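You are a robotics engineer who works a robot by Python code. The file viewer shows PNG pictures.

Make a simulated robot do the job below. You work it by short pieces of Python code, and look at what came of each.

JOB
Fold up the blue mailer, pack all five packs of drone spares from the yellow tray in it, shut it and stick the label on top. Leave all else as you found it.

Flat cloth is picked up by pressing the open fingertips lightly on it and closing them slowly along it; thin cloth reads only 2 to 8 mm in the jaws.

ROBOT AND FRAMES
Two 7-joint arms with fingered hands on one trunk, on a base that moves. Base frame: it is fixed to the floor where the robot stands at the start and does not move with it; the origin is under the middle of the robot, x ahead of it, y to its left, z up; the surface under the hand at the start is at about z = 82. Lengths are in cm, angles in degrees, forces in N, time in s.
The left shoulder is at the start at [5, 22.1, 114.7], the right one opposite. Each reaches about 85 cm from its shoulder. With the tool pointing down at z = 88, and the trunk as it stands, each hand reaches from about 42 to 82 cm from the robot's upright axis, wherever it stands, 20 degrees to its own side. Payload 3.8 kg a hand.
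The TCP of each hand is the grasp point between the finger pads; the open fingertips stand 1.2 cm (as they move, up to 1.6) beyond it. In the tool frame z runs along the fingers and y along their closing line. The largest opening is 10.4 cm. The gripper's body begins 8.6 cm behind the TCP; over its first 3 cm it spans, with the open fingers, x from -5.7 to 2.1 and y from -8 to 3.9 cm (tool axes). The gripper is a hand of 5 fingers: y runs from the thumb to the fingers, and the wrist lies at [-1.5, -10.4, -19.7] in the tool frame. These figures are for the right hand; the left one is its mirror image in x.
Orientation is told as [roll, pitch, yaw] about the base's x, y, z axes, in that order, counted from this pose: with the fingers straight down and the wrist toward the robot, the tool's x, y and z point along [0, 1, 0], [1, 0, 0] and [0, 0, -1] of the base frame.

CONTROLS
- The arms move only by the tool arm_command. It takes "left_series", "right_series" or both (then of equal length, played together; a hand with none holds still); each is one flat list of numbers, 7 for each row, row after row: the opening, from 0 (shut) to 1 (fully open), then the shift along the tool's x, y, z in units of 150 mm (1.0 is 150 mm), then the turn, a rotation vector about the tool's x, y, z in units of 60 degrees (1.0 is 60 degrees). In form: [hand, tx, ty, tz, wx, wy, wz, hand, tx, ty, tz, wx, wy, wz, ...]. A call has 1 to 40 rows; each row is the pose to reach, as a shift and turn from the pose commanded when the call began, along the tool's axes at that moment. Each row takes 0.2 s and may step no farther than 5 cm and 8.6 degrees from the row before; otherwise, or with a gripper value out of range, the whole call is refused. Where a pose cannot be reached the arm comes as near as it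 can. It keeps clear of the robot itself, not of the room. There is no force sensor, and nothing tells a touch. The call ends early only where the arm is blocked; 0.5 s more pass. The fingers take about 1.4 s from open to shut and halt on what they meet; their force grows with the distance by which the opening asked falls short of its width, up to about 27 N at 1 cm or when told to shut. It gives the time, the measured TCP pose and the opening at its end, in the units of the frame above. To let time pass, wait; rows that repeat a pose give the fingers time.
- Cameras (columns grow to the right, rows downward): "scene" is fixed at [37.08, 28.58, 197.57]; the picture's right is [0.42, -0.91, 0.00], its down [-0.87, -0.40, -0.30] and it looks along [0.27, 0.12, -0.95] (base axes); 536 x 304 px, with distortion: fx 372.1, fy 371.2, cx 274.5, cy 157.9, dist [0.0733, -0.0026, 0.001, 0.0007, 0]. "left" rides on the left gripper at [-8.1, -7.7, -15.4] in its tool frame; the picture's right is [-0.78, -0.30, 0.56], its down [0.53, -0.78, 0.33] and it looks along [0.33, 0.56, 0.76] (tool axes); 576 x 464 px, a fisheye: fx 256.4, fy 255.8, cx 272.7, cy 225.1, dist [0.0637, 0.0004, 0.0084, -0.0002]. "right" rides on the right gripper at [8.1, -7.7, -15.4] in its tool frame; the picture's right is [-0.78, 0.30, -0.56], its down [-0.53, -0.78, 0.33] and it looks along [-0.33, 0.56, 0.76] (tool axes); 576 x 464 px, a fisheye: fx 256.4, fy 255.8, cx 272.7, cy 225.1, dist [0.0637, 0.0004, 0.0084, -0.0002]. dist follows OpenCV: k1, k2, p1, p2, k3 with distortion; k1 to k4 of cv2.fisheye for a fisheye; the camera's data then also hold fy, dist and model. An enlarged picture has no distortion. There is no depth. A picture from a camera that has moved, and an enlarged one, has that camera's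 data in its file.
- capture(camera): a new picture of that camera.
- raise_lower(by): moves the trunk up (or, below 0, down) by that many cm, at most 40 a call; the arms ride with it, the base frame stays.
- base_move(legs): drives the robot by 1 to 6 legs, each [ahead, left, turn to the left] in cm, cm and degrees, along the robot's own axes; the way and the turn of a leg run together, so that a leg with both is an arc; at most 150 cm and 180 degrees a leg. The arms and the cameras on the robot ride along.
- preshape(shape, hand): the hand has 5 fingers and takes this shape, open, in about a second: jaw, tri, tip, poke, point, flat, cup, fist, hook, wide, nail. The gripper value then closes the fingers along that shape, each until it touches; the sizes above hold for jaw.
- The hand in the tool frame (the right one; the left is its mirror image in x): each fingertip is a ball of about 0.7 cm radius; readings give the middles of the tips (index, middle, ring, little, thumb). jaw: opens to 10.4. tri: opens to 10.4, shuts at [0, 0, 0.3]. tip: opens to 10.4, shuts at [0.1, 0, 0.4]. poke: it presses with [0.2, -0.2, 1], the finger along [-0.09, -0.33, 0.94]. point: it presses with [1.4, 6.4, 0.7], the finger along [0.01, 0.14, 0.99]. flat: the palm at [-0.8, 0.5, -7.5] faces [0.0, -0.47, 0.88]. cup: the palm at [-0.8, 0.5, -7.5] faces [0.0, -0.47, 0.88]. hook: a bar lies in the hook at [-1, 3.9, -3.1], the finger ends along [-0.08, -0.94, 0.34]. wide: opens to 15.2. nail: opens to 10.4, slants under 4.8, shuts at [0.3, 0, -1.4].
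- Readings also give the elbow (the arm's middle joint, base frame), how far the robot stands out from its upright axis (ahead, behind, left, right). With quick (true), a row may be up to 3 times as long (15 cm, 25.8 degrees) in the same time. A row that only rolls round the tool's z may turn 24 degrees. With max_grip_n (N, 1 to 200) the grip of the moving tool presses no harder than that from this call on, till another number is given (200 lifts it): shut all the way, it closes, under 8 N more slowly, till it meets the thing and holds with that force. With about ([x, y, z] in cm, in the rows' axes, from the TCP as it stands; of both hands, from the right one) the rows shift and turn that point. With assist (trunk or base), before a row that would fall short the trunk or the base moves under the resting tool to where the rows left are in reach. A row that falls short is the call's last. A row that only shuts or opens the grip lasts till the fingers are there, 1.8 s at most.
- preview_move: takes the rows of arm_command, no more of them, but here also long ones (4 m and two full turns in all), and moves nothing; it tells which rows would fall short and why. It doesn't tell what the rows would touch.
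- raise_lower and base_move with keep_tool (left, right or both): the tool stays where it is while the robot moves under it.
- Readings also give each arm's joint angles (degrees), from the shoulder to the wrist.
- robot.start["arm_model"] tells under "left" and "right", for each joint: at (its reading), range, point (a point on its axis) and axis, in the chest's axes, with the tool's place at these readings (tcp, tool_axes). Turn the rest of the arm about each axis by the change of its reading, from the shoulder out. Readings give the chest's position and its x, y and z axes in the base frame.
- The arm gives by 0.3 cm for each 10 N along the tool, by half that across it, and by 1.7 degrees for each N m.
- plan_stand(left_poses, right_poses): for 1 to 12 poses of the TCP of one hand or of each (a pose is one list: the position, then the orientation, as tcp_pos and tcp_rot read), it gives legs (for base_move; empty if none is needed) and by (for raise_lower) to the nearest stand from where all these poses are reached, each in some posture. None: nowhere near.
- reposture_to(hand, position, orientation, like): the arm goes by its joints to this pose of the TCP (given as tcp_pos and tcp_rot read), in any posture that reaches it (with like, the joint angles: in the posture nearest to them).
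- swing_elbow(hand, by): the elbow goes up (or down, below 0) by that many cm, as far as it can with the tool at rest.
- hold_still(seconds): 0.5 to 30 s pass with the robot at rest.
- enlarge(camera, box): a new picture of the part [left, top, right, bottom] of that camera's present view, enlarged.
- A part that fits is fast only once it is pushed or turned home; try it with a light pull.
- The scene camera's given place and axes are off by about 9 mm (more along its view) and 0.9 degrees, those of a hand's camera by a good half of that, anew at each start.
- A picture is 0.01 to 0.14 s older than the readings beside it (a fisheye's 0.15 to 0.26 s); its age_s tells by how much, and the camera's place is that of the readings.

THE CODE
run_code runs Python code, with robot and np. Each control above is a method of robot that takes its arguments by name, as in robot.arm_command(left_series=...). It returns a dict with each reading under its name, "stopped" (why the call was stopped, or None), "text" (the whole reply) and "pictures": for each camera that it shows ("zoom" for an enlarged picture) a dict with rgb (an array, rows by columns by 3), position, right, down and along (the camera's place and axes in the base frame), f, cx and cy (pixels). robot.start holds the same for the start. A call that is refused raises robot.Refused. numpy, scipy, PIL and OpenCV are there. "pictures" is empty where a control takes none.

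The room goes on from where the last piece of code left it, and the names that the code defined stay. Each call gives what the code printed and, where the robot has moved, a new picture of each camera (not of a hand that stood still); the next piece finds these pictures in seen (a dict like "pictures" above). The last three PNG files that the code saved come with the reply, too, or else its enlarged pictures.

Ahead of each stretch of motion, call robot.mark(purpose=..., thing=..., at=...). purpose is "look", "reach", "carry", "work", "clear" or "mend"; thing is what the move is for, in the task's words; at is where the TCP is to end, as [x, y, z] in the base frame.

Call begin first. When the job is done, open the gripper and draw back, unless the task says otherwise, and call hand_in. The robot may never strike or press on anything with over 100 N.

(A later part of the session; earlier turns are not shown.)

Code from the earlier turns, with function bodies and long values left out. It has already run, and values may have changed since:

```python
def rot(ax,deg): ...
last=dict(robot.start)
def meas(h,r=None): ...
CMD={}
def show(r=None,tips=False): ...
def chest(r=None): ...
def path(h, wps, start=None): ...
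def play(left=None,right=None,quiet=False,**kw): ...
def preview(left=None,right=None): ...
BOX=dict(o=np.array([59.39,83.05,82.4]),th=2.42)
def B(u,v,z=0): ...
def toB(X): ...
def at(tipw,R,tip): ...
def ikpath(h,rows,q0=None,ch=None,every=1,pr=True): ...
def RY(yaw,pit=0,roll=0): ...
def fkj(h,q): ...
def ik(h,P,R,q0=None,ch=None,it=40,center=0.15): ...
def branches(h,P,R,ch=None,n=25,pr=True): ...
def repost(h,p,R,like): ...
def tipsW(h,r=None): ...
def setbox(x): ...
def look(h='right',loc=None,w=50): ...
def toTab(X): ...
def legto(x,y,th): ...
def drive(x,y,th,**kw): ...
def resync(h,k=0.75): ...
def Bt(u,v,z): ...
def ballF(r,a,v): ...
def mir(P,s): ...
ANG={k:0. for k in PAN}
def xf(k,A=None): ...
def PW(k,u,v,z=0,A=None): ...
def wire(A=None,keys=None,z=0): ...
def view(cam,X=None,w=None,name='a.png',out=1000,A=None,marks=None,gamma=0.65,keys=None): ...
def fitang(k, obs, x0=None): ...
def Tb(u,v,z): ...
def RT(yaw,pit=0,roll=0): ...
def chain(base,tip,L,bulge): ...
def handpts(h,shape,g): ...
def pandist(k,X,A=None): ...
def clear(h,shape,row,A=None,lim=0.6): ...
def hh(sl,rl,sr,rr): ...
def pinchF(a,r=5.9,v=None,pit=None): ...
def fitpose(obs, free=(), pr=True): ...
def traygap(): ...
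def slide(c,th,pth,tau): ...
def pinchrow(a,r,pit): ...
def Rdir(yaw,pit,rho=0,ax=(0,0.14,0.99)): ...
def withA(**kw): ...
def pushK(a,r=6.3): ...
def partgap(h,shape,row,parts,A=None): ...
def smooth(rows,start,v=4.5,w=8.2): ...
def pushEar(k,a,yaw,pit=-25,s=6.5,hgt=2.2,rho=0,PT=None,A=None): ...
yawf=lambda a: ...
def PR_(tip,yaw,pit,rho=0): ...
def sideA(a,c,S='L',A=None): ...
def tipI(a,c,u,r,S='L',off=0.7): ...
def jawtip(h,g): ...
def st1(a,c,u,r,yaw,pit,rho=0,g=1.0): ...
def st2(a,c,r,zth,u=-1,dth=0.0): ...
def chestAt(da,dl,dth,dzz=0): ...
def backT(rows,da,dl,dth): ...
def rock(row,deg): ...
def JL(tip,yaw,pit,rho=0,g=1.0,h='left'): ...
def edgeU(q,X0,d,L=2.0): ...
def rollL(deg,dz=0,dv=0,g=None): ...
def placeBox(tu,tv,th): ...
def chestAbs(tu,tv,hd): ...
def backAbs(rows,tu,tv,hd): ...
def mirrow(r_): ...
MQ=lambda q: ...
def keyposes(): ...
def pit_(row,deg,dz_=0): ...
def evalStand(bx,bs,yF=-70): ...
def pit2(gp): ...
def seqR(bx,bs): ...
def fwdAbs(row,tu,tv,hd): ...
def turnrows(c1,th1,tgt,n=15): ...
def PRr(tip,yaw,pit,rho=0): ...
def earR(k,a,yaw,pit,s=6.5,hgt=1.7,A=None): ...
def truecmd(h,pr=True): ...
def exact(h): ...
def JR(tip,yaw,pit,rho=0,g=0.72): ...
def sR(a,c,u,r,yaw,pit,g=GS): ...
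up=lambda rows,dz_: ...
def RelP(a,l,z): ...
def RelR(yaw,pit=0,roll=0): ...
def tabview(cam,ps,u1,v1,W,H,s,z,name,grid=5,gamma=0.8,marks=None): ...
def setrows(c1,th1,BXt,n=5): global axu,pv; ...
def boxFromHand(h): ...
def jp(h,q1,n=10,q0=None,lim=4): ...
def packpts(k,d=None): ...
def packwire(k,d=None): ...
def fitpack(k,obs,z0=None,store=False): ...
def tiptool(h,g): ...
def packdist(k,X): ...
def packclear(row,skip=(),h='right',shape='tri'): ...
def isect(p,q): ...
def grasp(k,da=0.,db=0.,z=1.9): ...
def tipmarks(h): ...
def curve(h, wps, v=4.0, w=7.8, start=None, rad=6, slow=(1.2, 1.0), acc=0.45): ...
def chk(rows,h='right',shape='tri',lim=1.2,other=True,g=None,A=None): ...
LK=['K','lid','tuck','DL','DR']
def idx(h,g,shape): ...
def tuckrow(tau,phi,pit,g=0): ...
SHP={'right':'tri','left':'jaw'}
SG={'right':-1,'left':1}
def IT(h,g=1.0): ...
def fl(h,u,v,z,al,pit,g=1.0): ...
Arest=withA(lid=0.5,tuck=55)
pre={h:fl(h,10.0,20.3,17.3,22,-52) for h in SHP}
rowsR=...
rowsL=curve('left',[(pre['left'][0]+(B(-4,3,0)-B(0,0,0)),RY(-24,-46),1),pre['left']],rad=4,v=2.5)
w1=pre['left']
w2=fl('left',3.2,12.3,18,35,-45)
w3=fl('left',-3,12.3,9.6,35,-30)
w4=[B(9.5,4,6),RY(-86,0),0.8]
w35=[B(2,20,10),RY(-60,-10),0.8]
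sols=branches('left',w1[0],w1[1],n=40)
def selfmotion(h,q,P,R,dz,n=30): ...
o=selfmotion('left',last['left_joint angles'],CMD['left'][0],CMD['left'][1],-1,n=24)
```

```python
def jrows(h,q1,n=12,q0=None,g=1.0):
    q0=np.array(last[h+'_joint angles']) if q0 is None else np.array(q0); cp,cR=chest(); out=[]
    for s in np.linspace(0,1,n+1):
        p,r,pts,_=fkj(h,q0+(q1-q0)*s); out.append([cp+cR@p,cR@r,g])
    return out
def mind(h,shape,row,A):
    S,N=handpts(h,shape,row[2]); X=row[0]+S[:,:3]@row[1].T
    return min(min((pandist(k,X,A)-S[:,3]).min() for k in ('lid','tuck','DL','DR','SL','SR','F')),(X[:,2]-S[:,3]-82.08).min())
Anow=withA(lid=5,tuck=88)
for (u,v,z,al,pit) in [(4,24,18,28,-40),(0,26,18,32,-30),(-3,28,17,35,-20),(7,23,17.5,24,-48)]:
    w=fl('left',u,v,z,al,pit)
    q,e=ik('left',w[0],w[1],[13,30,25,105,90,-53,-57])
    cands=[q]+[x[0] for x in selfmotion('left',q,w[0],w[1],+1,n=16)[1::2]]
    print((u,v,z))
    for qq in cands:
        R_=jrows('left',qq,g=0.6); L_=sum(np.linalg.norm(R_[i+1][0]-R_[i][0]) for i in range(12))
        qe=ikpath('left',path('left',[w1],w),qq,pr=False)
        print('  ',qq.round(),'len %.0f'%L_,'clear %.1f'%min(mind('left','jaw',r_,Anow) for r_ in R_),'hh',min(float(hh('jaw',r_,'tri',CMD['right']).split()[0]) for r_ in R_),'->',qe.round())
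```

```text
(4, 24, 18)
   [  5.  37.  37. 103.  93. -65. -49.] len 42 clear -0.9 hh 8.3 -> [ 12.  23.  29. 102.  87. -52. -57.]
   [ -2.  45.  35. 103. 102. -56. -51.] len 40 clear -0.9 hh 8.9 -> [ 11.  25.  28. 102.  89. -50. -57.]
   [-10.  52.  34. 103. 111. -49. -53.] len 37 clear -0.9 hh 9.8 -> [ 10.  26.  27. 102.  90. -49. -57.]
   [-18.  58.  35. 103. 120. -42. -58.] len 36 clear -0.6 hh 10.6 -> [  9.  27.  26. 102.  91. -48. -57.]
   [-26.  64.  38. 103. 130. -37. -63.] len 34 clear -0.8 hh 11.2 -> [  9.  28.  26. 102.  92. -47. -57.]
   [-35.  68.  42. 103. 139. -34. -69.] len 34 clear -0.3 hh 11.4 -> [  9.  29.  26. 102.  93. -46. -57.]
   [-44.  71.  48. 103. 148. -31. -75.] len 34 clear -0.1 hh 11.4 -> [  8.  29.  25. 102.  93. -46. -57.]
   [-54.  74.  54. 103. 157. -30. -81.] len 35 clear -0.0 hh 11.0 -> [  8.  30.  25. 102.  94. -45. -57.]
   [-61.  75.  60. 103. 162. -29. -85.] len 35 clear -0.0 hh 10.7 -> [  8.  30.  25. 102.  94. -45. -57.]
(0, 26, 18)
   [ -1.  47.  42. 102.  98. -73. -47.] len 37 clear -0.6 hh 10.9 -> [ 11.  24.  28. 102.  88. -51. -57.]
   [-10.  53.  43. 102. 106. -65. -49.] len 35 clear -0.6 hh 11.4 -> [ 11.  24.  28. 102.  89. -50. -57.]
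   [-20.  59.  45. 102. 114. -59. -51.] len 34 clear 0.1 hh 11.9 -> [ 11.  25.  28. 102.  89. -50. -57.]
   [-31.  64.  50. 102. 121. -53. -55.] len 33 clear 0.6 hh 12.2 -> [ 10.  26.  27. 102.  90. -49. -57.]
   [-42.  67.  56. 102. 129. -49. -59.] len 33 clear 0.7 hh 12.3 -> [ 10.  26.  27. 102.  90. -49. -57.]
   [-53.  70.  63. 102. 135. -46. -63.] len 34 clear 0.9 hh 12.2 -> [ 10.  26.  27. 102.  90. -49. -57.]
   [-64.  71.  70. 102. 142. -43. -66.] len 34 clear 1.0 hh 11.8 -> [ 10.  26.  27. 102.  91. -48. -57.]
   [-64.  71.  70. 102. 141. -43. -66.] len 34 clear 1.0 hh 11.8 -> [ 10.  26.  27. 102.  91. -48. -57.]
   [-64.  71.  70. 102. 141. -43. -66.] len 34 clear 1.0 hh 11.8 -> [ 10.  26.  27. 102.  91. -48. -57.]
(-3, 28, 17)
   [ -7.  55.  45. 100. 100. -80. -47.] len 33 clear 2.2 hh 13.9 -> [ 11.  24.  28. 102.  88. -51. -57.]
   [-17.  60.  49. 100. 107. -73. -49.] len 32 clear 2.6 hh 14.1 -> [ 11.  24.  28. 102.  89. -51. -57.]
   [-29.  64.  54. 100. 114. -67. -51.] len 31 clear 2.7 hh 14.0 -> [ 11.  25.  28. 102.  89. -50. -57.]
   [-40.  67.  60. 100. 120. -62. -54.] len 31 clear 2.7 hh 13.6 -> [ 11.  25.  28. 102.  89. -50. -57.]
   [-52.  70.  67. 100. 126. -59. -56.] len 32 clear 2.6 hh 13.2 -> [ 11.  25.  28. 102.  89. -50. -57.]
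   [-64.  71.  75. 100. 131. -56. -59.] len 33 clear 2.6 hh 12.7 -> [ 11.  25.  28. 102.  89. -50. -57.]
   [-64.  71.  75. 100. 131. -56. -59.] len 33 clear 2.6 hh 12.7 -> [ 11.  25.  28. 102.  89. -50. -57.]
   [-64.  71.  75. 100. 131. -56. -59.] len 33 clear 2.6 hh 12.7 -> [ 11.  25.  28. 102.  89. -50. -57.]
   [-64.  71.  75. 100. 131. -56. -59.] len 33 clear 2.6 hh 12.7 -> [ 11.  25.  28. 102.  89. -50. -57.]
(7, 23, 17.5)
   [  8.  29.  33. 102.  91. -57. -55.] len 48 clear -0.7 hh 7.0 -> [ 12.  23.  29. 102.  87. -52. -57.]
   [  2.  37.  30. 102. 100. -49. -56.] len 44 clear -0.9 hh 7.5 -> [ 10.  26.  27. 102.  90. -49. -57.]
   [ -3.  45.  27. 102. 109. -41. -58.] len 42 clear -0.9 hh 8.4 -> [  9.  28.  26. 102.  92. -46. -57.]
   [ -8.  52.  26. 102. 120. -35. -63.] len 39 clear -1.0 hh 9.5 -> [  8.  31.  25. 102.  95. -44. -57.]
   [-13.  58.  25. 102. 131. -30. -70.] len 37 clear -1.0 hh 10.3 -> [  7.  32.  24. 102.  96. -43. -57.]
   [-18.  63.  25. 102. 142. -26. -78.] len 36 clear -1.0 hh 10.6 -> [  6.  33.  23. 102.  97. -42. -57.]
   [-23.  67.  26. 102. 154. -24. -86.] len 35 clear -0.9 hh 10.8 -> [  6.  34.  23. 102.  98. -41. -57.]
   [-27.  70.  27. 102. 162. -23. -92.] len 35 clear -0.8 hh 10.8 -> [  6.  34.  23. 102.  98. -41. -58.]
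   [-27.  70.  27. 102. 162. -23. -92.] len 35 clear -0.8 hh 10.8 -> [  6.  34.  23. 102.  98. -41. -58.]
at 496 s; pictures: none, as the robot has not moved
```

```python
best=[]
for (u,v,z,al,pit) in [(2,32,19,30,-38),(0,32,19,30,-35),(4,33,19,28,-42),(-2,31,19,30,-32)]:
    w=fl('left',u,v,z,al,pit)
    q,e=ik('left',w[0],w[1],[0,50,30,100,100,-60,-50])
    cands=[q]+[x[0] for x in selfmotion('left',q,w[0],w[1],+1,n=8)[1::2]]
    print((u,v,z))
    for qq in cands:
        R_=jrows('left',qq,g=0.6); L_=sum(np.linalg.norm(R_[i+1][0]-R_[i][0]) for i in range(12))
        c=min(mind('left','jaw',r_,Anow) for r_ in R_); best.append((c,L_,w,qq))
        print('  ',len(best)-1,qq.round(),'len %.0f'%L_,'clear %.1f'%c)
```

```text
(2, 32, 19)
   0 [  7.  47.  40.  87. 104. -73. -58.] len 39 clear 4.2
   1 [ -2.  54.  39.  87. 113. -66. -60.] len 36 clear 2.8
   2 [-10.  60.  39.  87. 123. -60. -64.] len 34 clear 1.8
   3 [-20.  65.  41.  87. 133. -55. -68.] len 33 clear 1.4
   4 [-30.  69.  45.  87. 142. -51. -73.] len 33 clear 1.3
(0, 32, 19)
   5 [  1.  49.  44.  91. 104. -74. -55.] len 39 clear 3.6
   6 [ -8.  55.  44.  91. 113. -67. -58.] len 37 clear 2.8
   7 [-18.  60.  45.  91. 122. -61. -61.] len 35 clear 1.8
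   8 [-28.  64.  49.  91. 131. -56. -65.] len 34 clear 1.4
   9 [-39.  68.  54.  91. 139. -53. -70.] len 34 clear 1.5
(4, 33, 19)
   10 [ 11.  45.  38.  83. 103. -71. -61.] len 41 clear 4.9
   11 [  4.  51.  35.  83. 113. -64. -63.] len 38 clear 3.5
   12 [ -3.  58.  34.  83. 123. -58. -67.] len 36 clear 2.3
   13 [-11.  64.  33.  83. 134. -53. -72.] len 34 clear 1.6
   14 [-20.  69.  35.  83. 144. -49. -77.] len 32 clear 1.5
(-2, 31, 19)
   15 [ -4.  48.  48.  96. 103. -75. -52.] len 39 clear 1.9
   16 [-14.  54.  49.  96. 112. -68. -54.] len 37 clear 1.6
   17 [-25.  59.  52.  96. 120. -62. -57.] len 36 clear 1.5
   18 [-36.  63.  56.  96. 128. -57. -61.] len 36 clear 1.8
   19 [-47.  66.  62.  96. 135. -53. -65.] len 36 clear 1.9
at 496 s; pictures: none, as the robot has not moved
```

```python
w=fl('left',4,34.5,19,28,-42); q,e=ik('left',w[0],w[1],best[10][3],center=0); print(q.round(),e,min(mind('left','jaw',r_,Anow) for r_ in jrows('left',q,g=0.6)))
robot.mark(purpose='reach',thing='left dust flap of the blue mailer',at=[float(x) for x in pre['left'][0]])
repost('left',w[0],w[1],q); exact('left')
rowsL=curve('left',[pre['left']],v=2.0,slow=(1.0,0.8))
for r_ in rowsL: r_[2]=1.0
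print(len(rowsL),len(rowsR)); r=preview(left=rowsL,right=rowsR)
```

```text
[ 13.  46.  38.  79. 104. -72. -63.] 1.9862022427729766e-14 5.738527895013774
t 499.0 stopped None
left [ 50.99 107.9   97.6 ] [  0.2 -42.1 -20.1] w 6.41 jaw err [ 0.11 -0.01 -0.09] 0.2 q [8, 51, 35, 79, 112, -67, -65]
right [ 57.48  68.71 105.56] [ 122.8  -89.8 -114.6] w 0.0 tri err [-0.04 -0.1   0.13] 0.3 q [93, -5, -118, 93, -38, -115, 106]
left cmd offset [0.02 0.01 0.02] 0.01 meas-cmd [ 0.09 -0.02 -0.11] len [1. 1.]
10 11
every row is in reach
left fingertips at the last pose, as now bent (base frame): [[61.7, 92.8, 98.0], [62.1, 94.5, 98.0], [62.2, 96.1, 98.3], [61.8, 97.9, 99.2], [57.2, 94.6, 92.0]]
right fingertips at the last pose, as now bent (base frame): [[65.3, 50.9, 95.3], [66.5, 49.1, 95.1], [62.2, 44.8, 98.8], [62.4, 43.5, 99.0], [65.4, 49.5, 94.3]]
at 499 s; pictures: scene, right, left
```

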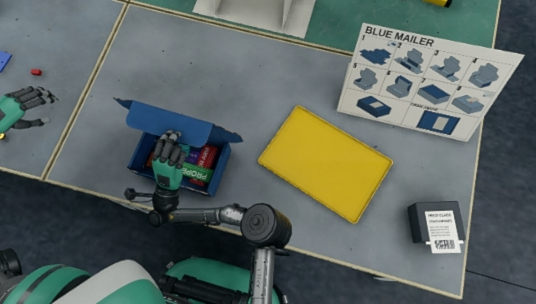

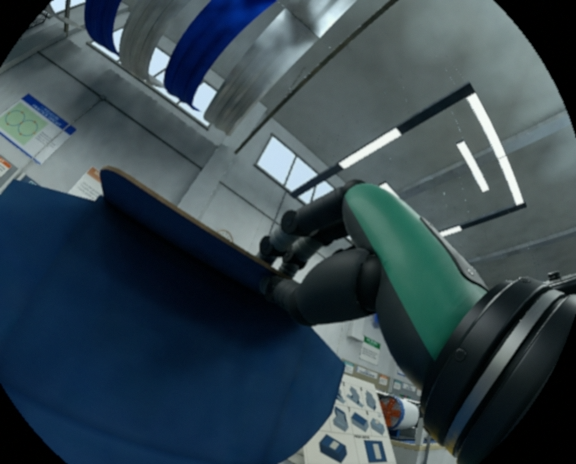

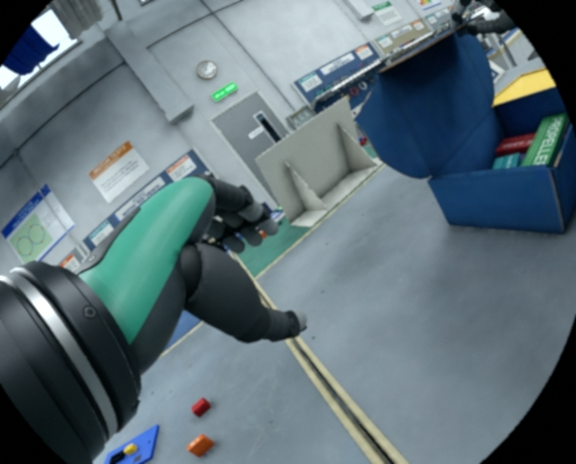

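```python
robot.mark(purpose='reach',thing='dust flaps of the blue mailer',at=[float(x) for x in pre['right'][0]])
play(right=[[CMD['right'][0],CMD['right'][1],0.6]],quiet=True)
play(left=[[CMD['left'][0],CMD['left'][1],1.0]]+rowsL,right=rowsR); show(tips=True)
qa_=view('right',B(8,-16,19),260,'a.png',keys=LK,A=Arest,gamma=0.7,marks=tipmarks('right'))
qc_=view('left',B(8,16,19),260,'c.png',keys=LK,A=Arest,gamma=0.7,marks=tipmarks('left'))
qb_=view('scene',B(6,0,16),170,'b.png',keys=LK+['F'],A=Arest,gamma=0.7)
```

```text
t 503.5 stopped None
left [59.14 94.11 95.38] [  0.2 -51.9 -14.3] w 9.59 jaw err [-0.15  0.03  0.12] 0.2 q [5, 35, 23, 102, 99, -40, -57]
right [65.66 49.77 95.09] [ -0.2 -51.9  30.2] w 9.76 tri err [ 0.07  0.11 -0.09] 0.2 q [86, 56, -104, 123, -32, -52, 110]
t 503.5 stopped None
left [59.14 94.11 95.38] [  0.2 -51.9 -14.3] w 9.59 jaw err [-0.15  0.03  0.12] 0.2 q [5, 35, 23, 102, 99, -40, -57]
   tips [[-0.6, 5.93, 0.32], [1.1, 5.9, 0.36], [2.73, 6.01, 0.03], [4.24, 5.67, -1.87], [-0.04, -5.89, 0.16]]
right [65.66 49.77 95.09] [ -0.2 -51.9  30.2] w 9.76 tri err [ 0.07  0.11 -0.09] 0.2 q [86, 56, -104, 123, -32, -52, 110]
   tips [[0.95, 5.86, 0.36], [-0.84, 5.94, 0.38], [-2.47, -0.7, -5.45], [-3.73, -0.87, -6.15], [-0.04, -5.93, 0.08]]
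at 506 s; pictures: scene, right, left, a.png, c.png, b.png
```

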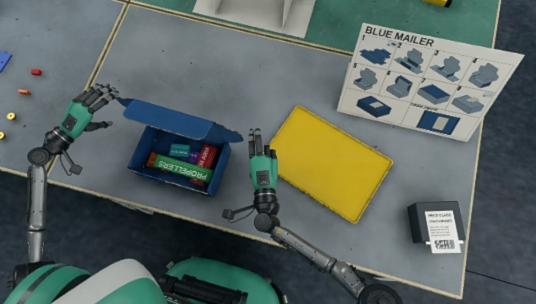

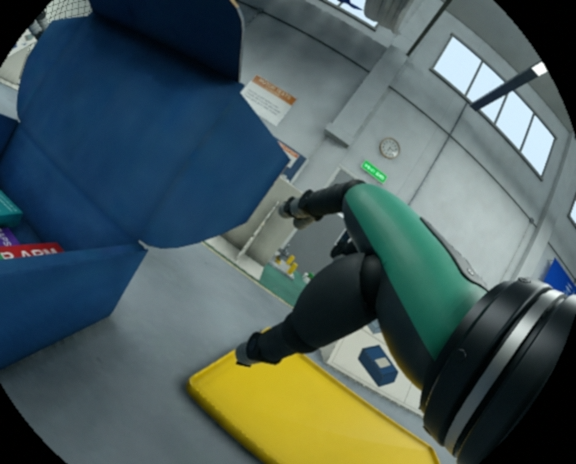

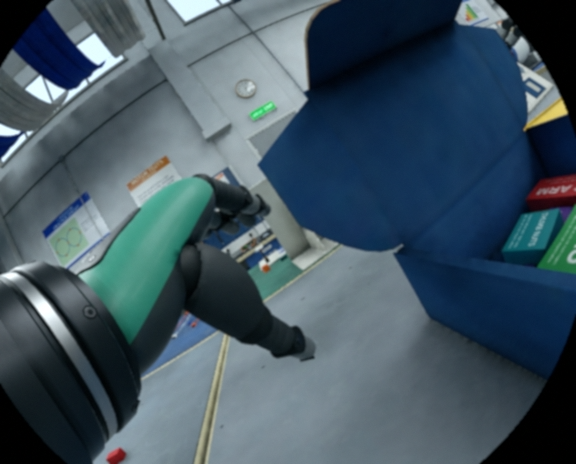

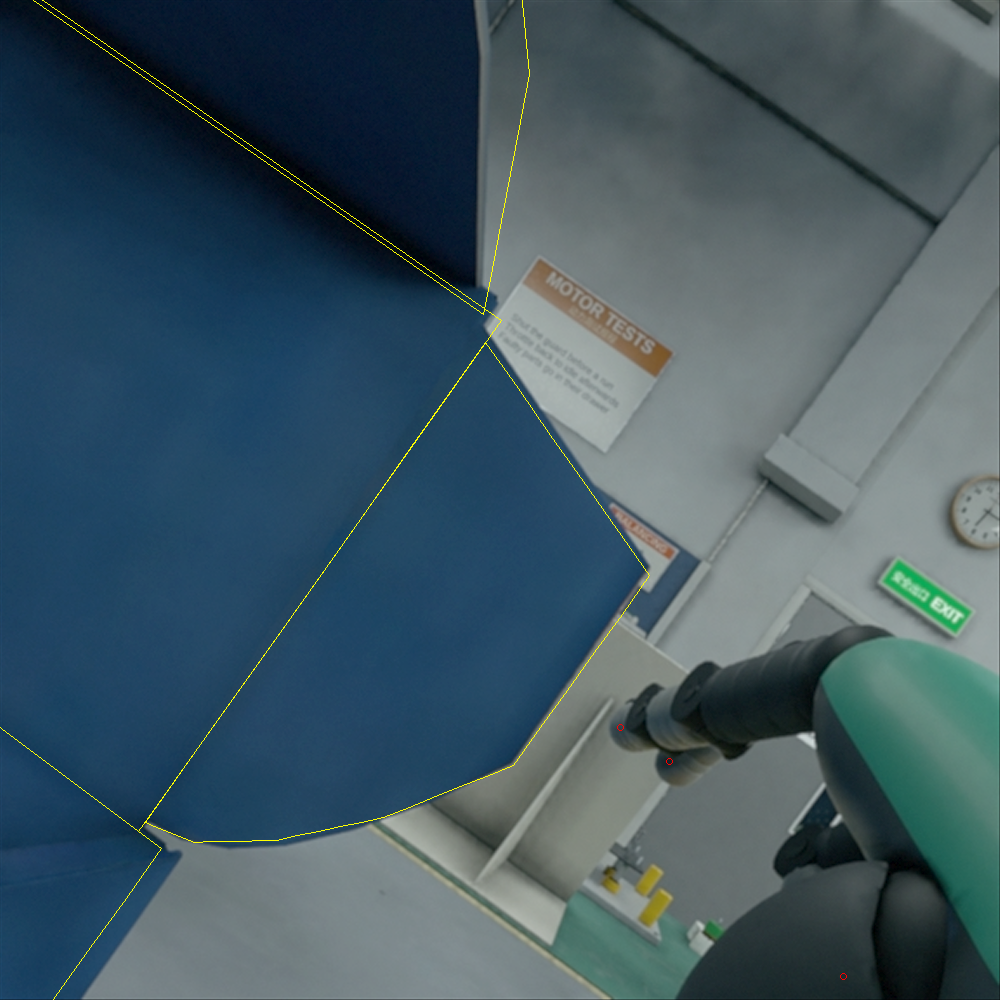

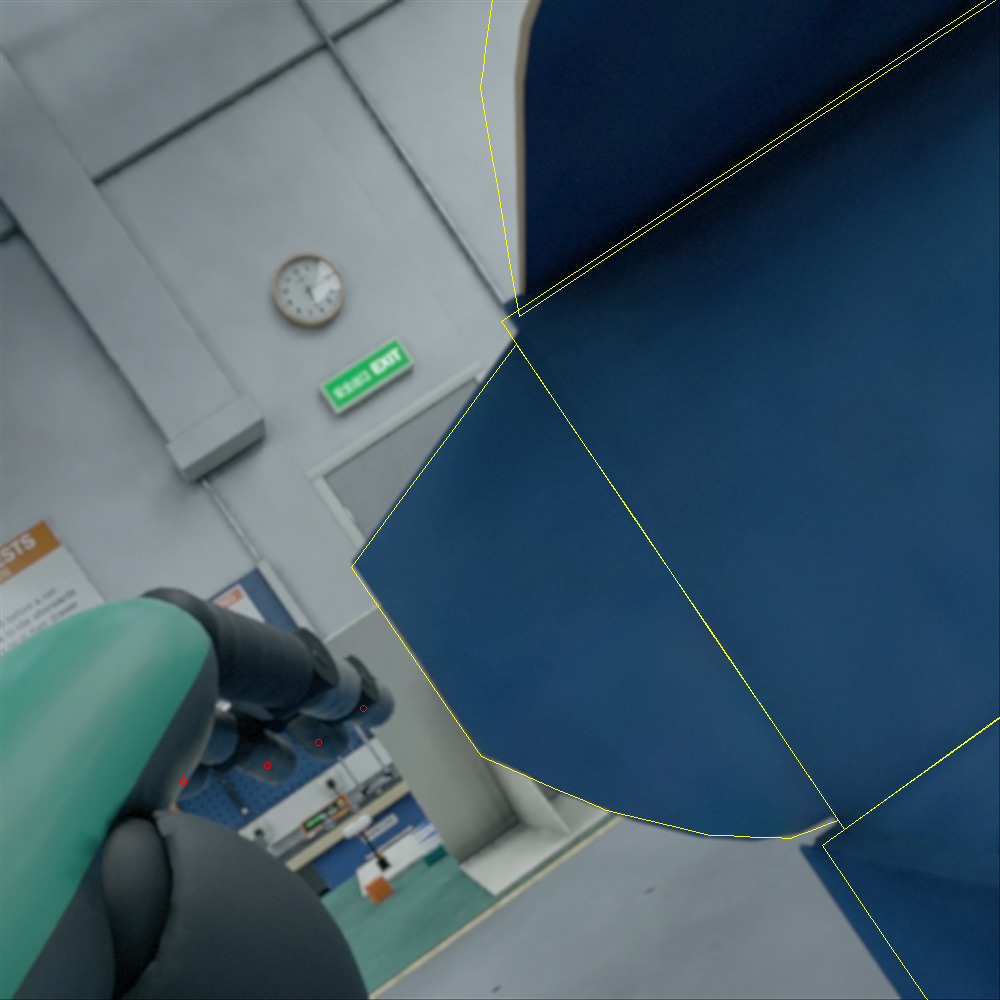

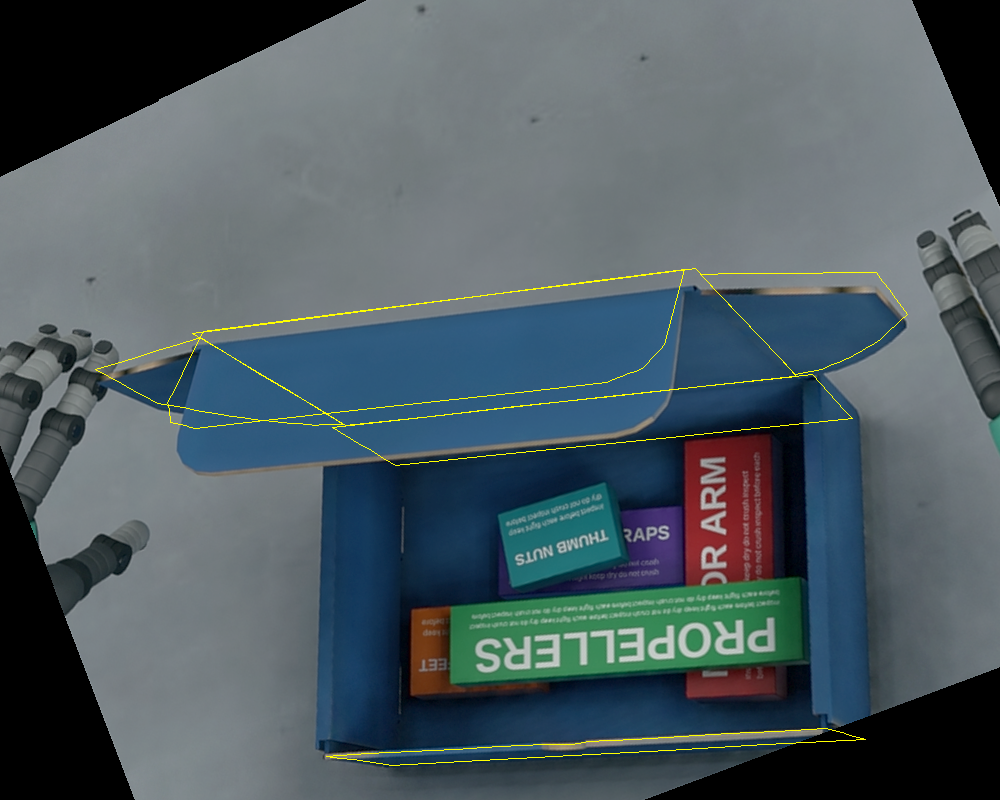

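```python
sv=dict(BOX); ANG.update(lid=3,tuck=62)
obs=[(qb_,(877,290),'DR',(28.85,-18.6,-.14)),(qb_,(103,381),'DL',(28.85,18.6,-.14)),(qb_,(210,472),'tuck',(39.05,9.2,-.14)),(qb_,(622,431),'tuck',(39.05,-9.2,-.14)),
 (qa_,(648,568),'DR',(28.85,-18.6,-.14)),(qa_,(513,765),'DR',(23,-18.6,-.14)),(qc_,(352,567),'DL',(28.85,18.6,-.14)),(qc_,(482,757),'DL',(23,18.6,-.14)),
 (qb_,(326,756),'F',(-15.9,12.5,-.14)),(qb_,(826,729),'F',(-15.9,-12.5,-.14))]
fitpose(obs,free=('lid','tuck','DL','DR')); print(toB(sv['o']),ANG)
for h in SHP:
    k='D'+h[0].upper(); s=SG[h]; p,R_=meas(h); S,N=handpts(h,SHP[h],1.0)
    print(h,'edge',toB(PW(k,28.85,s*18.6,-.14)).round(2),toB(PW(k,23,s*18.6,-.14)).round(2),'tip',toB(tipsW(h)[0]).round(2),'dip/pip/mcp',[toB(p+R_@S[N==n][0,:3]).round(1).tolist() for n in('idx3','idx2','idx1')])
```

```text
fit [ 0.15  0.   -0.14  3.84 66.6   0.64  2.07] res [ 0. -0. -7. -2.  1.  1. -2. -0.  2.  1. -3.  2.  0. -3.  1. -0.  0. -0. -0. -0.] tab [ 17.3  -12.46   0.27] -1.698114059201302
[-0.15 -0.    0.  ] {'base': 0.0, 'F': np.float64(86.19430459269763), 'K': np.float64(88.93543843138298), 'lid': np.float64(3.836667990085044), 'tuck': np.float64(66.5956608171654), 'eFL': 90, 'eKL': 90, 'SL': 89.5, 'PL': 90, 'IL': 90.5, 'DL': np.float64(0.6409423735160272), 'sbL': 0.0, 'sfL': 0.0, 'eFR': 90, 'eKR': 90, 'SR': 89.5, 'PR': 90, 'IR': 90.5, 'DR': np.float64(2.0695514828038477), 'sbR': 0.0, 'sfR': 0.0}
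right edge [  7.42 -18.6   20.53] [  7.71 -18.6   14.69] tip [  9.99 -20.11  17.13] dip/pip/mcp [[8.5, -20.9, 18.8], [6.5, -21.8, 19.8], [2.6, -23.5, 20.1]]
left edge [ 7.59 18.6  20.54] [ 7.88 18.6  14.7 ] tip [ 9.75 20.32 17.5 ] dip/pip/mcp [[8.2, 20.9, 19.0], [6.2, 21.8, 20.1], [2.2, 23.4, 20.4]]
at 506 s; pictures: none, as the robot has not moved
```

```python
FK={'right':'DR','left':'DL'}
def AA(th,phi): return withA(DL=th,DR=th,lid=phi)
def edgerow(h,th,phi,al,pit,bias=0.,hh_=11.0):
    s=SG[h]; R_=RY(-s*al,pit); Cf=np.array([0.8 if h=='right' else -0.6,6.1,-2.1])
    E=PW(FK[h],15.95+hh_,s*18.6,-0.14,AA(th,phi)); n=rot('z',BOX['th'])@np.array([np.sin(np.radians(al)),s*np.cos(np.radians(al)),0])
    return [at(E+(0.85-bias)*n,R_,Cf),R_,1.0]
seq=[(0,3.8,22,-52,-0.6),(1,4.5,22,-52,0.05),(6,6.5,22,-52,0.2),(13,8,23,-52,0.25),(22,9,24,-52,0.25),(31,9,26,-51,0.2),(40,9,28,-50,0.15),(48,9,30,-49,0.1)]
RW={h:[edgerow(h,*x) for x in seq] for h in SHP}
for i,x in enumerate(seq):
    print(x,[toB(RW[h][i][0]+RW[h][i][1]@IT(h)).round(2).tolist() for h in SHP],clear('right','tri',RW['right'][i],AA(*x[:2]),0.5),'|',clear('left','jaw',RW['left'][i],AA(*x[:2]),0.5))
robot.mark(purpose='work',thing='dust flaps of the blue mailer',at=[float(x) for x in RW['right'][-1][0]])
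play(left=RW['left'],right=RW['right']); show(tips=True)
A=AA(48,9)
qa_=view('right',B(5,-14,19),260,'a.png',keys=LK,A=A,gamma=0.7,marks=tipmarks('right'))
qc_=view('left',B(5,14,19),260,'c.png',keys=LK,A=A,gamma=0.7,marks=tipmarks('left'))
qb_=view('scene',B(4,0,16),170,'b.png',keys=LK+['F'],A=A,gamma=0.7)
```

```text
(0, 3.8, 22, -52, -0.6) [[9.92, -19.19, 17.01], [9.9, 19.31, 16.93]]  | 
(1, 4.5, 22, -52, 0.05) [[9.42, -18.59, 17.0], [9.4, 18.7, 16.92]] DR:idx2 -0.1 DR:idx3 -0.1 | DL:idx2 -0.1 DL:idx3 -0.1
(6, 6.5, 22, -52, 0.2) [[8.39, -18.41, 16.91], [8.37, 18.53, 16.83]] DR:idx2 -0.3 DR:idx3 -0.3 | DL:idx2 -0.3 DL:idx3 -0.3
(13, 8, 23, -52, 0.25) [[7.26, -18.19, 16.76], [7.24, 18.31, 16.68]] DR:idx2 -0.3 DR:idx3 -0.3 | DL:idx2 -0.3 DL:idx3 -0.3
(22, 9, 24, -52, 0.25) [[6.05, -17.84, 16.56], [6.04, 17.96, 16.49]] DR:idx2 -0.3 DR:idx3 -0.3 | DL:idx2 -0.3 DL:idx3 -0.3
(31, 9, 26, -51, 0.2) [[5.09, -17.35, 16.4], [5.07, 17.47, 16.32]] DR:idx2 -0.3 DR:idx3 -0.3 DR:idxT 0.4 | DL:idx2 -0.3 DL:idx3 -0.3 DL:idxT 0.4
(40, 9, 28, -50, 0.15) [[4.21, -16.72, 16.25], [4.2, 16.84, 16.17]] DR:idx2 -0.2 DR:idx3 -0.2 DR:idxT 0.2 | DL:idx2 -0.2 DL:idx3 -0.2 DL:idxT 0.2
(48, 9, 30, -49, 0.1) [[3.51, -16.06, 16.13], [3.51, 16.18, 16.05]] DR:idx2 -0.2 DR:idx3 -0.2 DR:idxT -0.0 | DL:idx2 -0.2 DL:idx3 -0.2 DL:idxT 0.1
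t 508.8 stopped None
left [53.68 89.84 94.2 ] [ -0.4 -49.2 -21.6] w 9.54 jaw err [ 0.02  0.16 -0.02] 0.4 q [-5, 33, 29, 111, 103, -48, -59]
right [58.88 52.21 94.14] [  0.7 -48.9  37.1] w 9.78 tri err [-0.02 -0.24 -0.08] 0.5 q [84, 57, -106, 131, -32, -50, 107]
t 508.8 stopped None
left [53.68 89.84 94.2 ] [ -0.4 -49.2 -21.6] w 9.54 jaw err [ 0.02  0.16 -0.02] 0.4 q [-5, 33, 29, 111, 103, -48, -59]
   tips [[-0.69, 5.81, 0.24], [1.1, 5.9, 0.36], [2.73, 6.01, 0.03], [4.24, 5.67, -1.87], [-0.04, -5.89, 0.16]]
right [58.88 52.21 94.14] [  0.7 -48.9  37.1] w 9.78 tri err [-0.02 -0.24 -0.08] 0.5 q [84, 57, -106, 131, -32, -50, 107]
   tips [[0.97, 6.02, 0.31], [-0.84, 5.94, 0.38], [-2.47, -0.7, -5.45], [-3.73, -0.87, -6.15], [-0.04, -5.93, 0.08]]
at 512 s; pictures: scene, right, left, a.png, c.png, b.png
```

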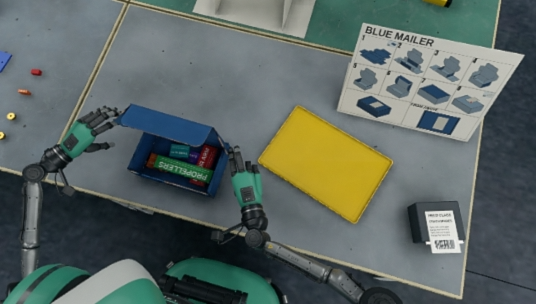

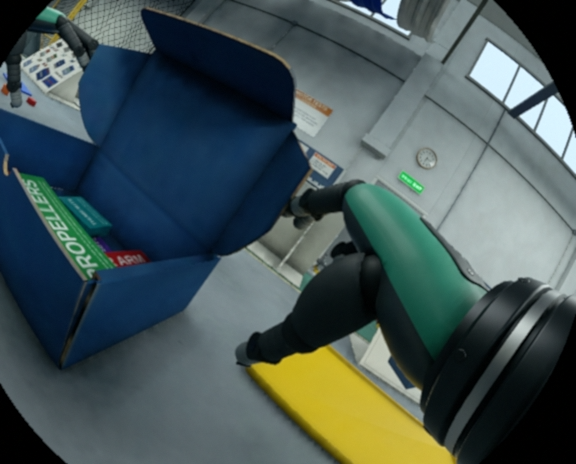

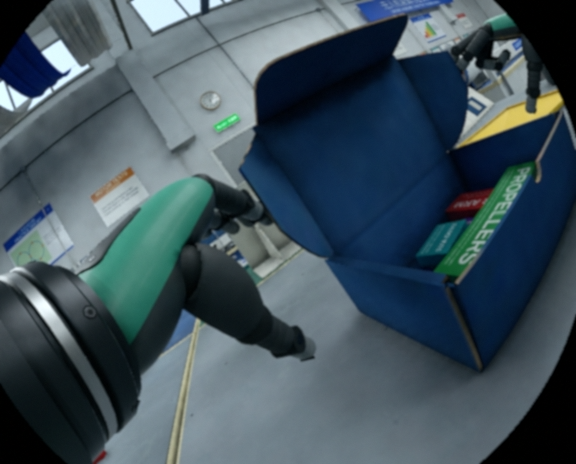

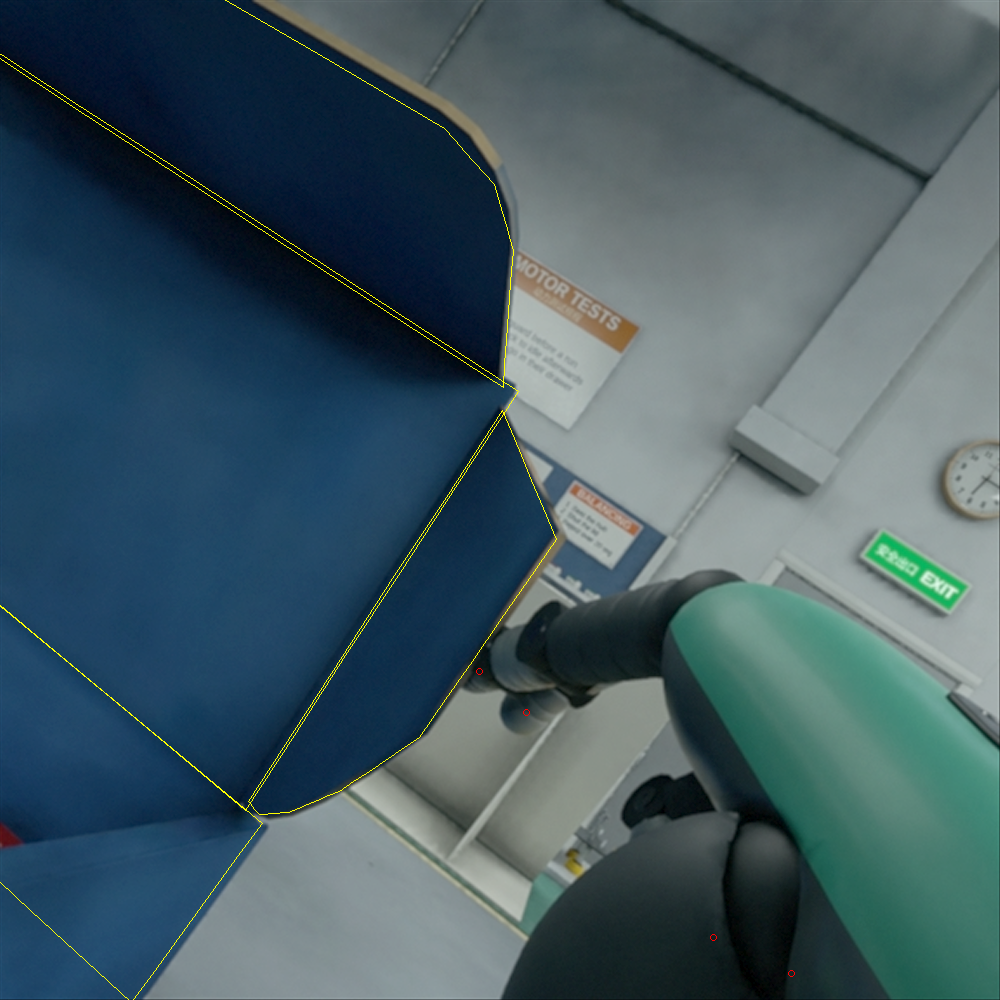

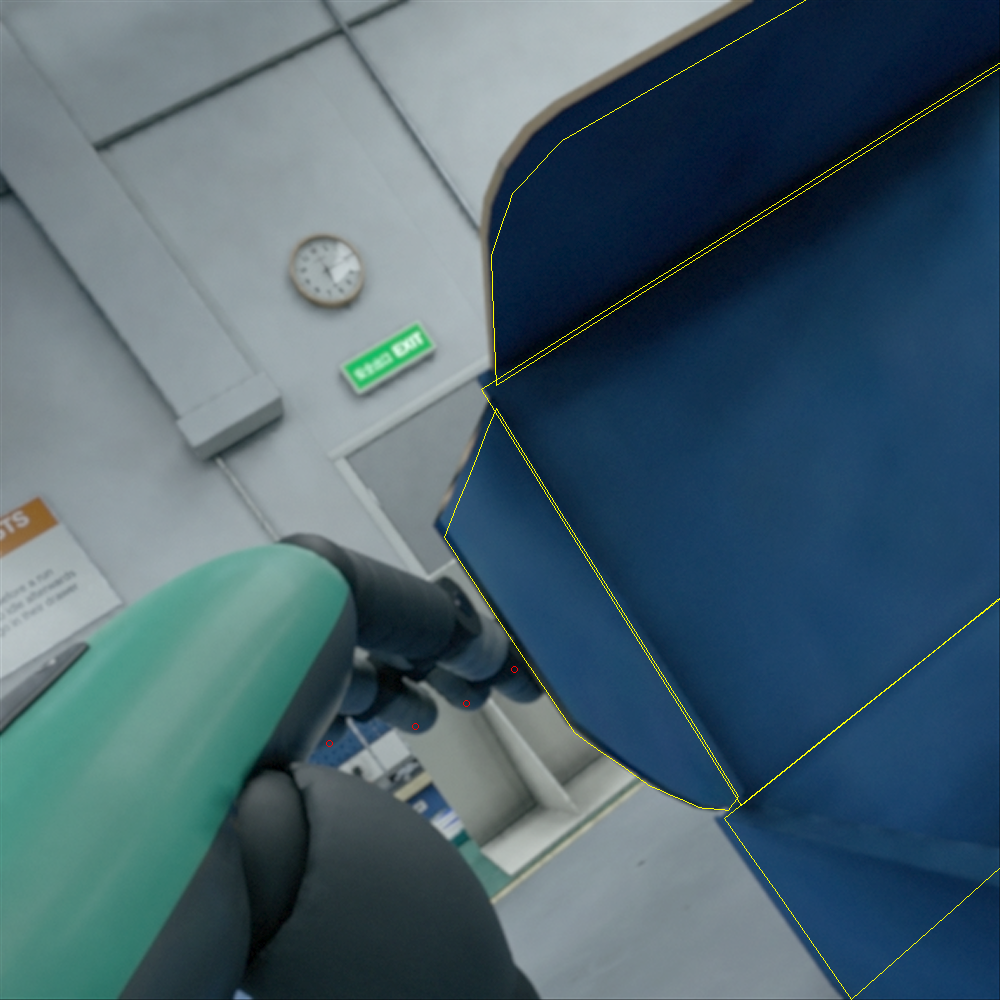

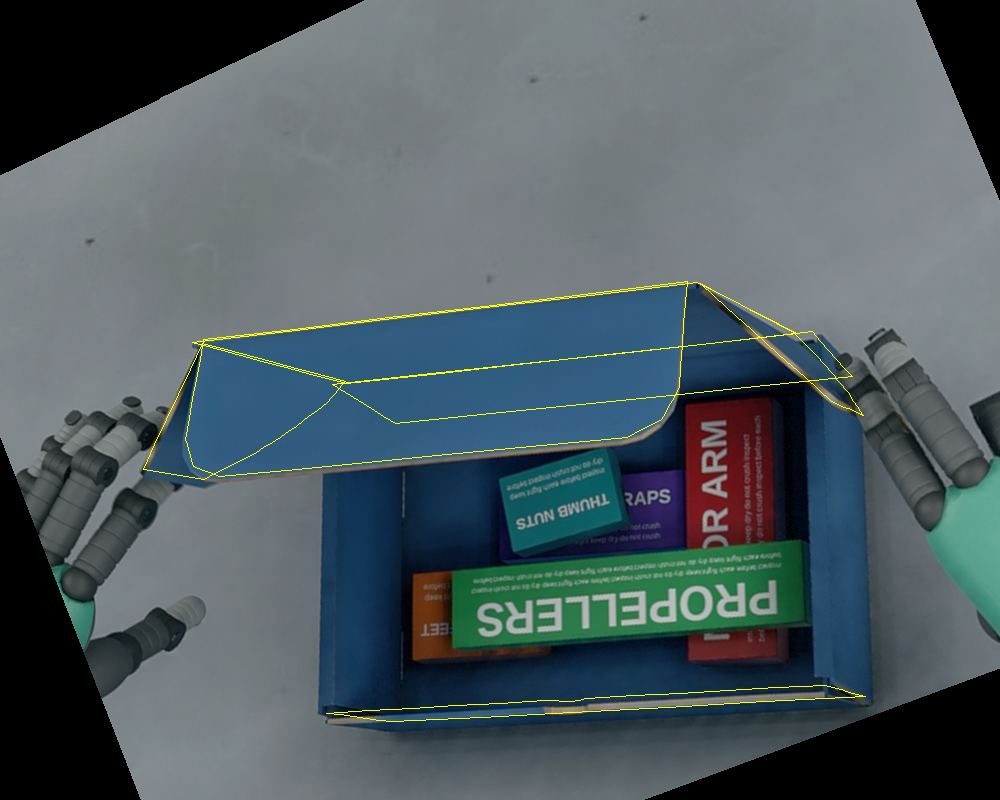

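```python
sv=dict(BOX); ANG.update(lid=9,DL=48,DR=48)
obs=[(qb_,(862,412),'DR',(28.85,-18.6,-.14)),(qb_,(143,470),'DL',(28.85,18.6,-.14)),(qb_,(210,484),'tuck',(39.05,9.2,-.14)),(qb_,(628,440),'tuck',(39.05,-9.2,-.14)),
 (qa_,(560,535),'DR',(28.85,-18.6,-.14)),(qa_,(420,740),'DR',(23,-18.6,-.14)),(qc_,(436,522),'DL',(28.85,18.6,-.14)),(qc_,(574,730),'DL',(23,18.6,-.14)),
 (qb_,(327,721),'F',(-15.9,12.5,-.14)),(qb_,(828,692),'F',(-15.9,-12.5,-.14)),(qb_,(192,343),'lid',(31.95,11.75,-.14)),(qb_,(699,284),'lid',(31.95,-11.75,-.14))]
fitpose(obs,free=('lid','tuck','DL','DR'))
def onpan(k,X,A=None):
    R_,t=xf(k,A); return (toB(X)-t)@R_
for h in SHP: print(h,onpan(FK[h],tipsW(h)[0]).round(2),onpan(FK[h],CMD[h][0]+CMD[h][1]@IT(h)).round(2))
```

```text
fit [-0.46 -0.12 -0.19  8.58 64.57 47.56 48.26] res [-26.  -4.  -1.   3.   7.  -6.  -1.   0.   5.   4.   4.   1.   7.  11.   0.   1.   2.   3.  -0.   7.   3.   3.   2.   3.] tab [ 16.84 -12.58   0.27] -1.884752028790757
right [ 24.91 -16.96  -1.31] [ 24.9  -16.86  -1.17]
left [24.89 17.33 -1.4 ] [24.84 17.23 -1.32]
at 512 s; pictures: none, as the robot has not moved
```

```python
obs[0]=(qb_,(861,412),'DR',(23,-18.6,-.14))
fitpose(obs,free=('lid','tuck','DL','DR'))
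for h in SHP: print(h,onpan(FK[h],tipsW(h)[0]).round(2),onpan(FK[h],CMD[h][0]+CMD[h][1]@IT(h)).round(2))
```

```text
fit [ 0.11  0.15  0.49  8.23 67.91 49.21 48.31] res [ 3.  5. -1.  5.  8. -4. -2. -2.  1.  2.  2. -5.  6. 10.  0.  1.  0.  3. -2.  2. -1.  1. -3. -4.] tab [ 16.95 -12.43   0.27] -1.3948550485375364
right [ 24.92 -17.31  -1.26] [ 24.91 -17.21  -1.11]
left [24.87 17.19 -1.4 ] [24.82 17.09 -1.31]
at 512 s; pictures: none, as the robot has not moved
```

```python
def facerow(h,th,phi,al,pit,r,zo,hh_=8.95):
    s=SG[h]; R_=RY(-s*al,pit)
    return [at(PW(FK[h],15.95+hh_,s*(11.75+r),zo,AA(th,phi)),R_,IT(h)),R_,1.0]
seq2=[(58,8.5,32,-48,5.4,-1.12),(68,9,34,-47,5.3,-1.0),(78,10,35,-45,5.2,-0.95),(87,12,35,-43,5.1,-0.92),(93,16,35,-41,5.05,-0.9),(95.5,22,35,-38,5.05,-0.9),(96,29,35,-35,5.05,-0.9),(96,35,35,-33,5.05,-0.9),(96,40,35,-31,5.05,-0.9)]
RW={h:[facerow(h,*x) for x in seq2] for h in SHP}
for i,x in enumerate(seq2):
    print(x[:2],[toB(RW[h][i][0]+RW[h][i][1]@IT(h)).round(2).tolist() for h in SHP],clear('right','tri',RW['right'][i],AA(*x[:2]),0.8),'|',clear('left','jaw',RW['left'][i],AA(*x[:2]),0.8))
r=preview(left=RW['left'],right=RW['right'])
assert 'every row' in r['text']
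robot.mark(purpose='work',thing='dust flaps and lid of the blue mailer',at=[float(x) for x in RW['right'][-1][0]])
play(left=RW['left'],right=RW['right']); show(tips=True)
A=AA(96,40)
qa_=view('right',B(0,-10,12),260,'a.png',keys=LK+['PR','F'],A=A,gamma=0.6,marks=tipmarks('right'))
qc_=view('left',B(0,10,12),260,'c.png',keys=LK+['PL','F'],A=A,gamma=0.6,marks=tipmarks('left'))
qb_=view('scene',B(0,0,12),150,'b.png',keys=LK+['F'],A=A,gamma=0.7)
```

```text
(58, 8.5) [[3.11, -15.44, 16.01], [3.11, 15.44, 16.01]] DR:idx2 0.3 DR:idx3 0.2 DR:idxT 0.1 | DL:idx2 0.2 DL:idx3 0.2 DL:idxT 0.1
(68, 9) [[2.51, -14.53, 15.89], [2.51, 14.53, 15.89]] DR:idx2 0.4 DR:idx3 0.2 DR:idxT 0.0 | DL:idx2 0.3 DL:idx3 0.2 DL:idxT 0.0
(78, 10) [[2.05, -13.62, 15.74], [2.05, 13.62, 15.74]] DR:idx2 0.6 DR:idx3 0.2 DR:idxT -0.0 | DL:idx2 0.5 DL:idx3 0.2 DL:idxT -0.0
(87, 12) [[1.64, -12.8, 15.49], [1.64, 12.8, 15.49]] DR:idx2 0.7 DR:idx3 0.2 DR:idxT -0.1 | DL:idx2 0.5 DL:idx3 0.2 DL:idxT -0.1
(93, 16) [[1.08, -12.24, 15.0], [1.08, 12.24, 15.0]] DR:idx2 0.7 DR:idx3 0.2 DR:idxT -0.1 | DL:idx2 0.5 DL:idx3 0.2 DL:idxT -0.1
(95.5, 22) [[0.33, -12.02, 14.2], [0.33, 12.02, 14.2]] DR:idx2 0.6 DR:idx3 0.2 DR:idxT -0.1 | DL:idx2 0.5 DL:idx3 0.2 DL:idxT -0.1
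(96, 29) [[-0.41, -11.98, 13.18], [-0.41, 11.98, 13.18]] DR:idx2 0.5 DR:idx3 0.2 DR:idxT -0.1 | DL:idx2 0.4 DL:idx3 0.1 DL:idxT -0.1
(96, 35) [[-0.93, -11.98, 12.24], [-0.93, 11.98, 12.24]] DR:idx2 0.4 DR:idx3 0.1 DR:idxT -0.1 | DL:idx2 0.3 DL:idx3 0.1 DL:idxT -0.1
(96, 40) [[-1.3, -11.98, 11.41], [-1.3, 11.98, 11.41]] DR:idx2 0.4 DR:idx3 0.1 DR:idxT -0.1 | DL:idx2 0.2 DL:idx3 0.1 DL:idxT -0.1
every row is in reach
left fingertips at the last pose, as now bent (base frame): [[52.1, 82.9, 93.3], [53.4, 84.2, 93.7], [54.1, 85.7, 94.1], [53.7, 87.7, 95.6], [43.8, 87.8, 87.9]]
right fingertips at the last pose, as now bent (base frame): [[55.7, 58.6, 93.3], [57.3, 57.8, 93.6], [52.0, 50.6, 95.3], [52.4, 49.5, 95.9], [49.1, 51.4, 87.8]]
t 516.2 stopped None
left [48.19 85.53 91.22] [ -0.1 -30.9 -26.9] w 9.54 jaw err [-0.08 -0.08  0.19] 0.2 q [-18, 42, 31, 123, 92, -52, -43]
right [52.8  54.85 90.91] [  0.2 -30.9  43. ] w 9.76 tri err [ 0.01  0.03 -0.07] 0.2 q [95, 51, -111, 137, -3, -52, 92]
t 516.2 stopped None
left [48.19 85.53 91.22] [ -0.1 -30.9 -26.9] w 9.54 jaw err [-0.08 -0.08  0.19] 0.2 q [-18, 42, 31, 123, 92, -52, -43]
   tips [[-0.6, 5.8, 0.26], [1.1, 5.9, 0.36], [2.73, 6.01, 0.03], [4.24, 5.67, -1.87], [0.03, -6.09, 0.12]]
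right [52.8  54.85 90.91] [  0.2 -30.9  43. ] w 9.76 tri err [ 0.01  0.03 -0.07] 0.2 q [95, 51, -111, 137, -3, -52, 92]
   tips [[0.94, 5.81, 0.31], [-0.84, 5.94, 0.38], [-2.47, -0.7, -5.45], [-3.73, -0.87, -6.15], [-0.04, -5.93, 0.08]]
at 519 s; pictures: scene, right, left, a.png, c.png, b.png
```

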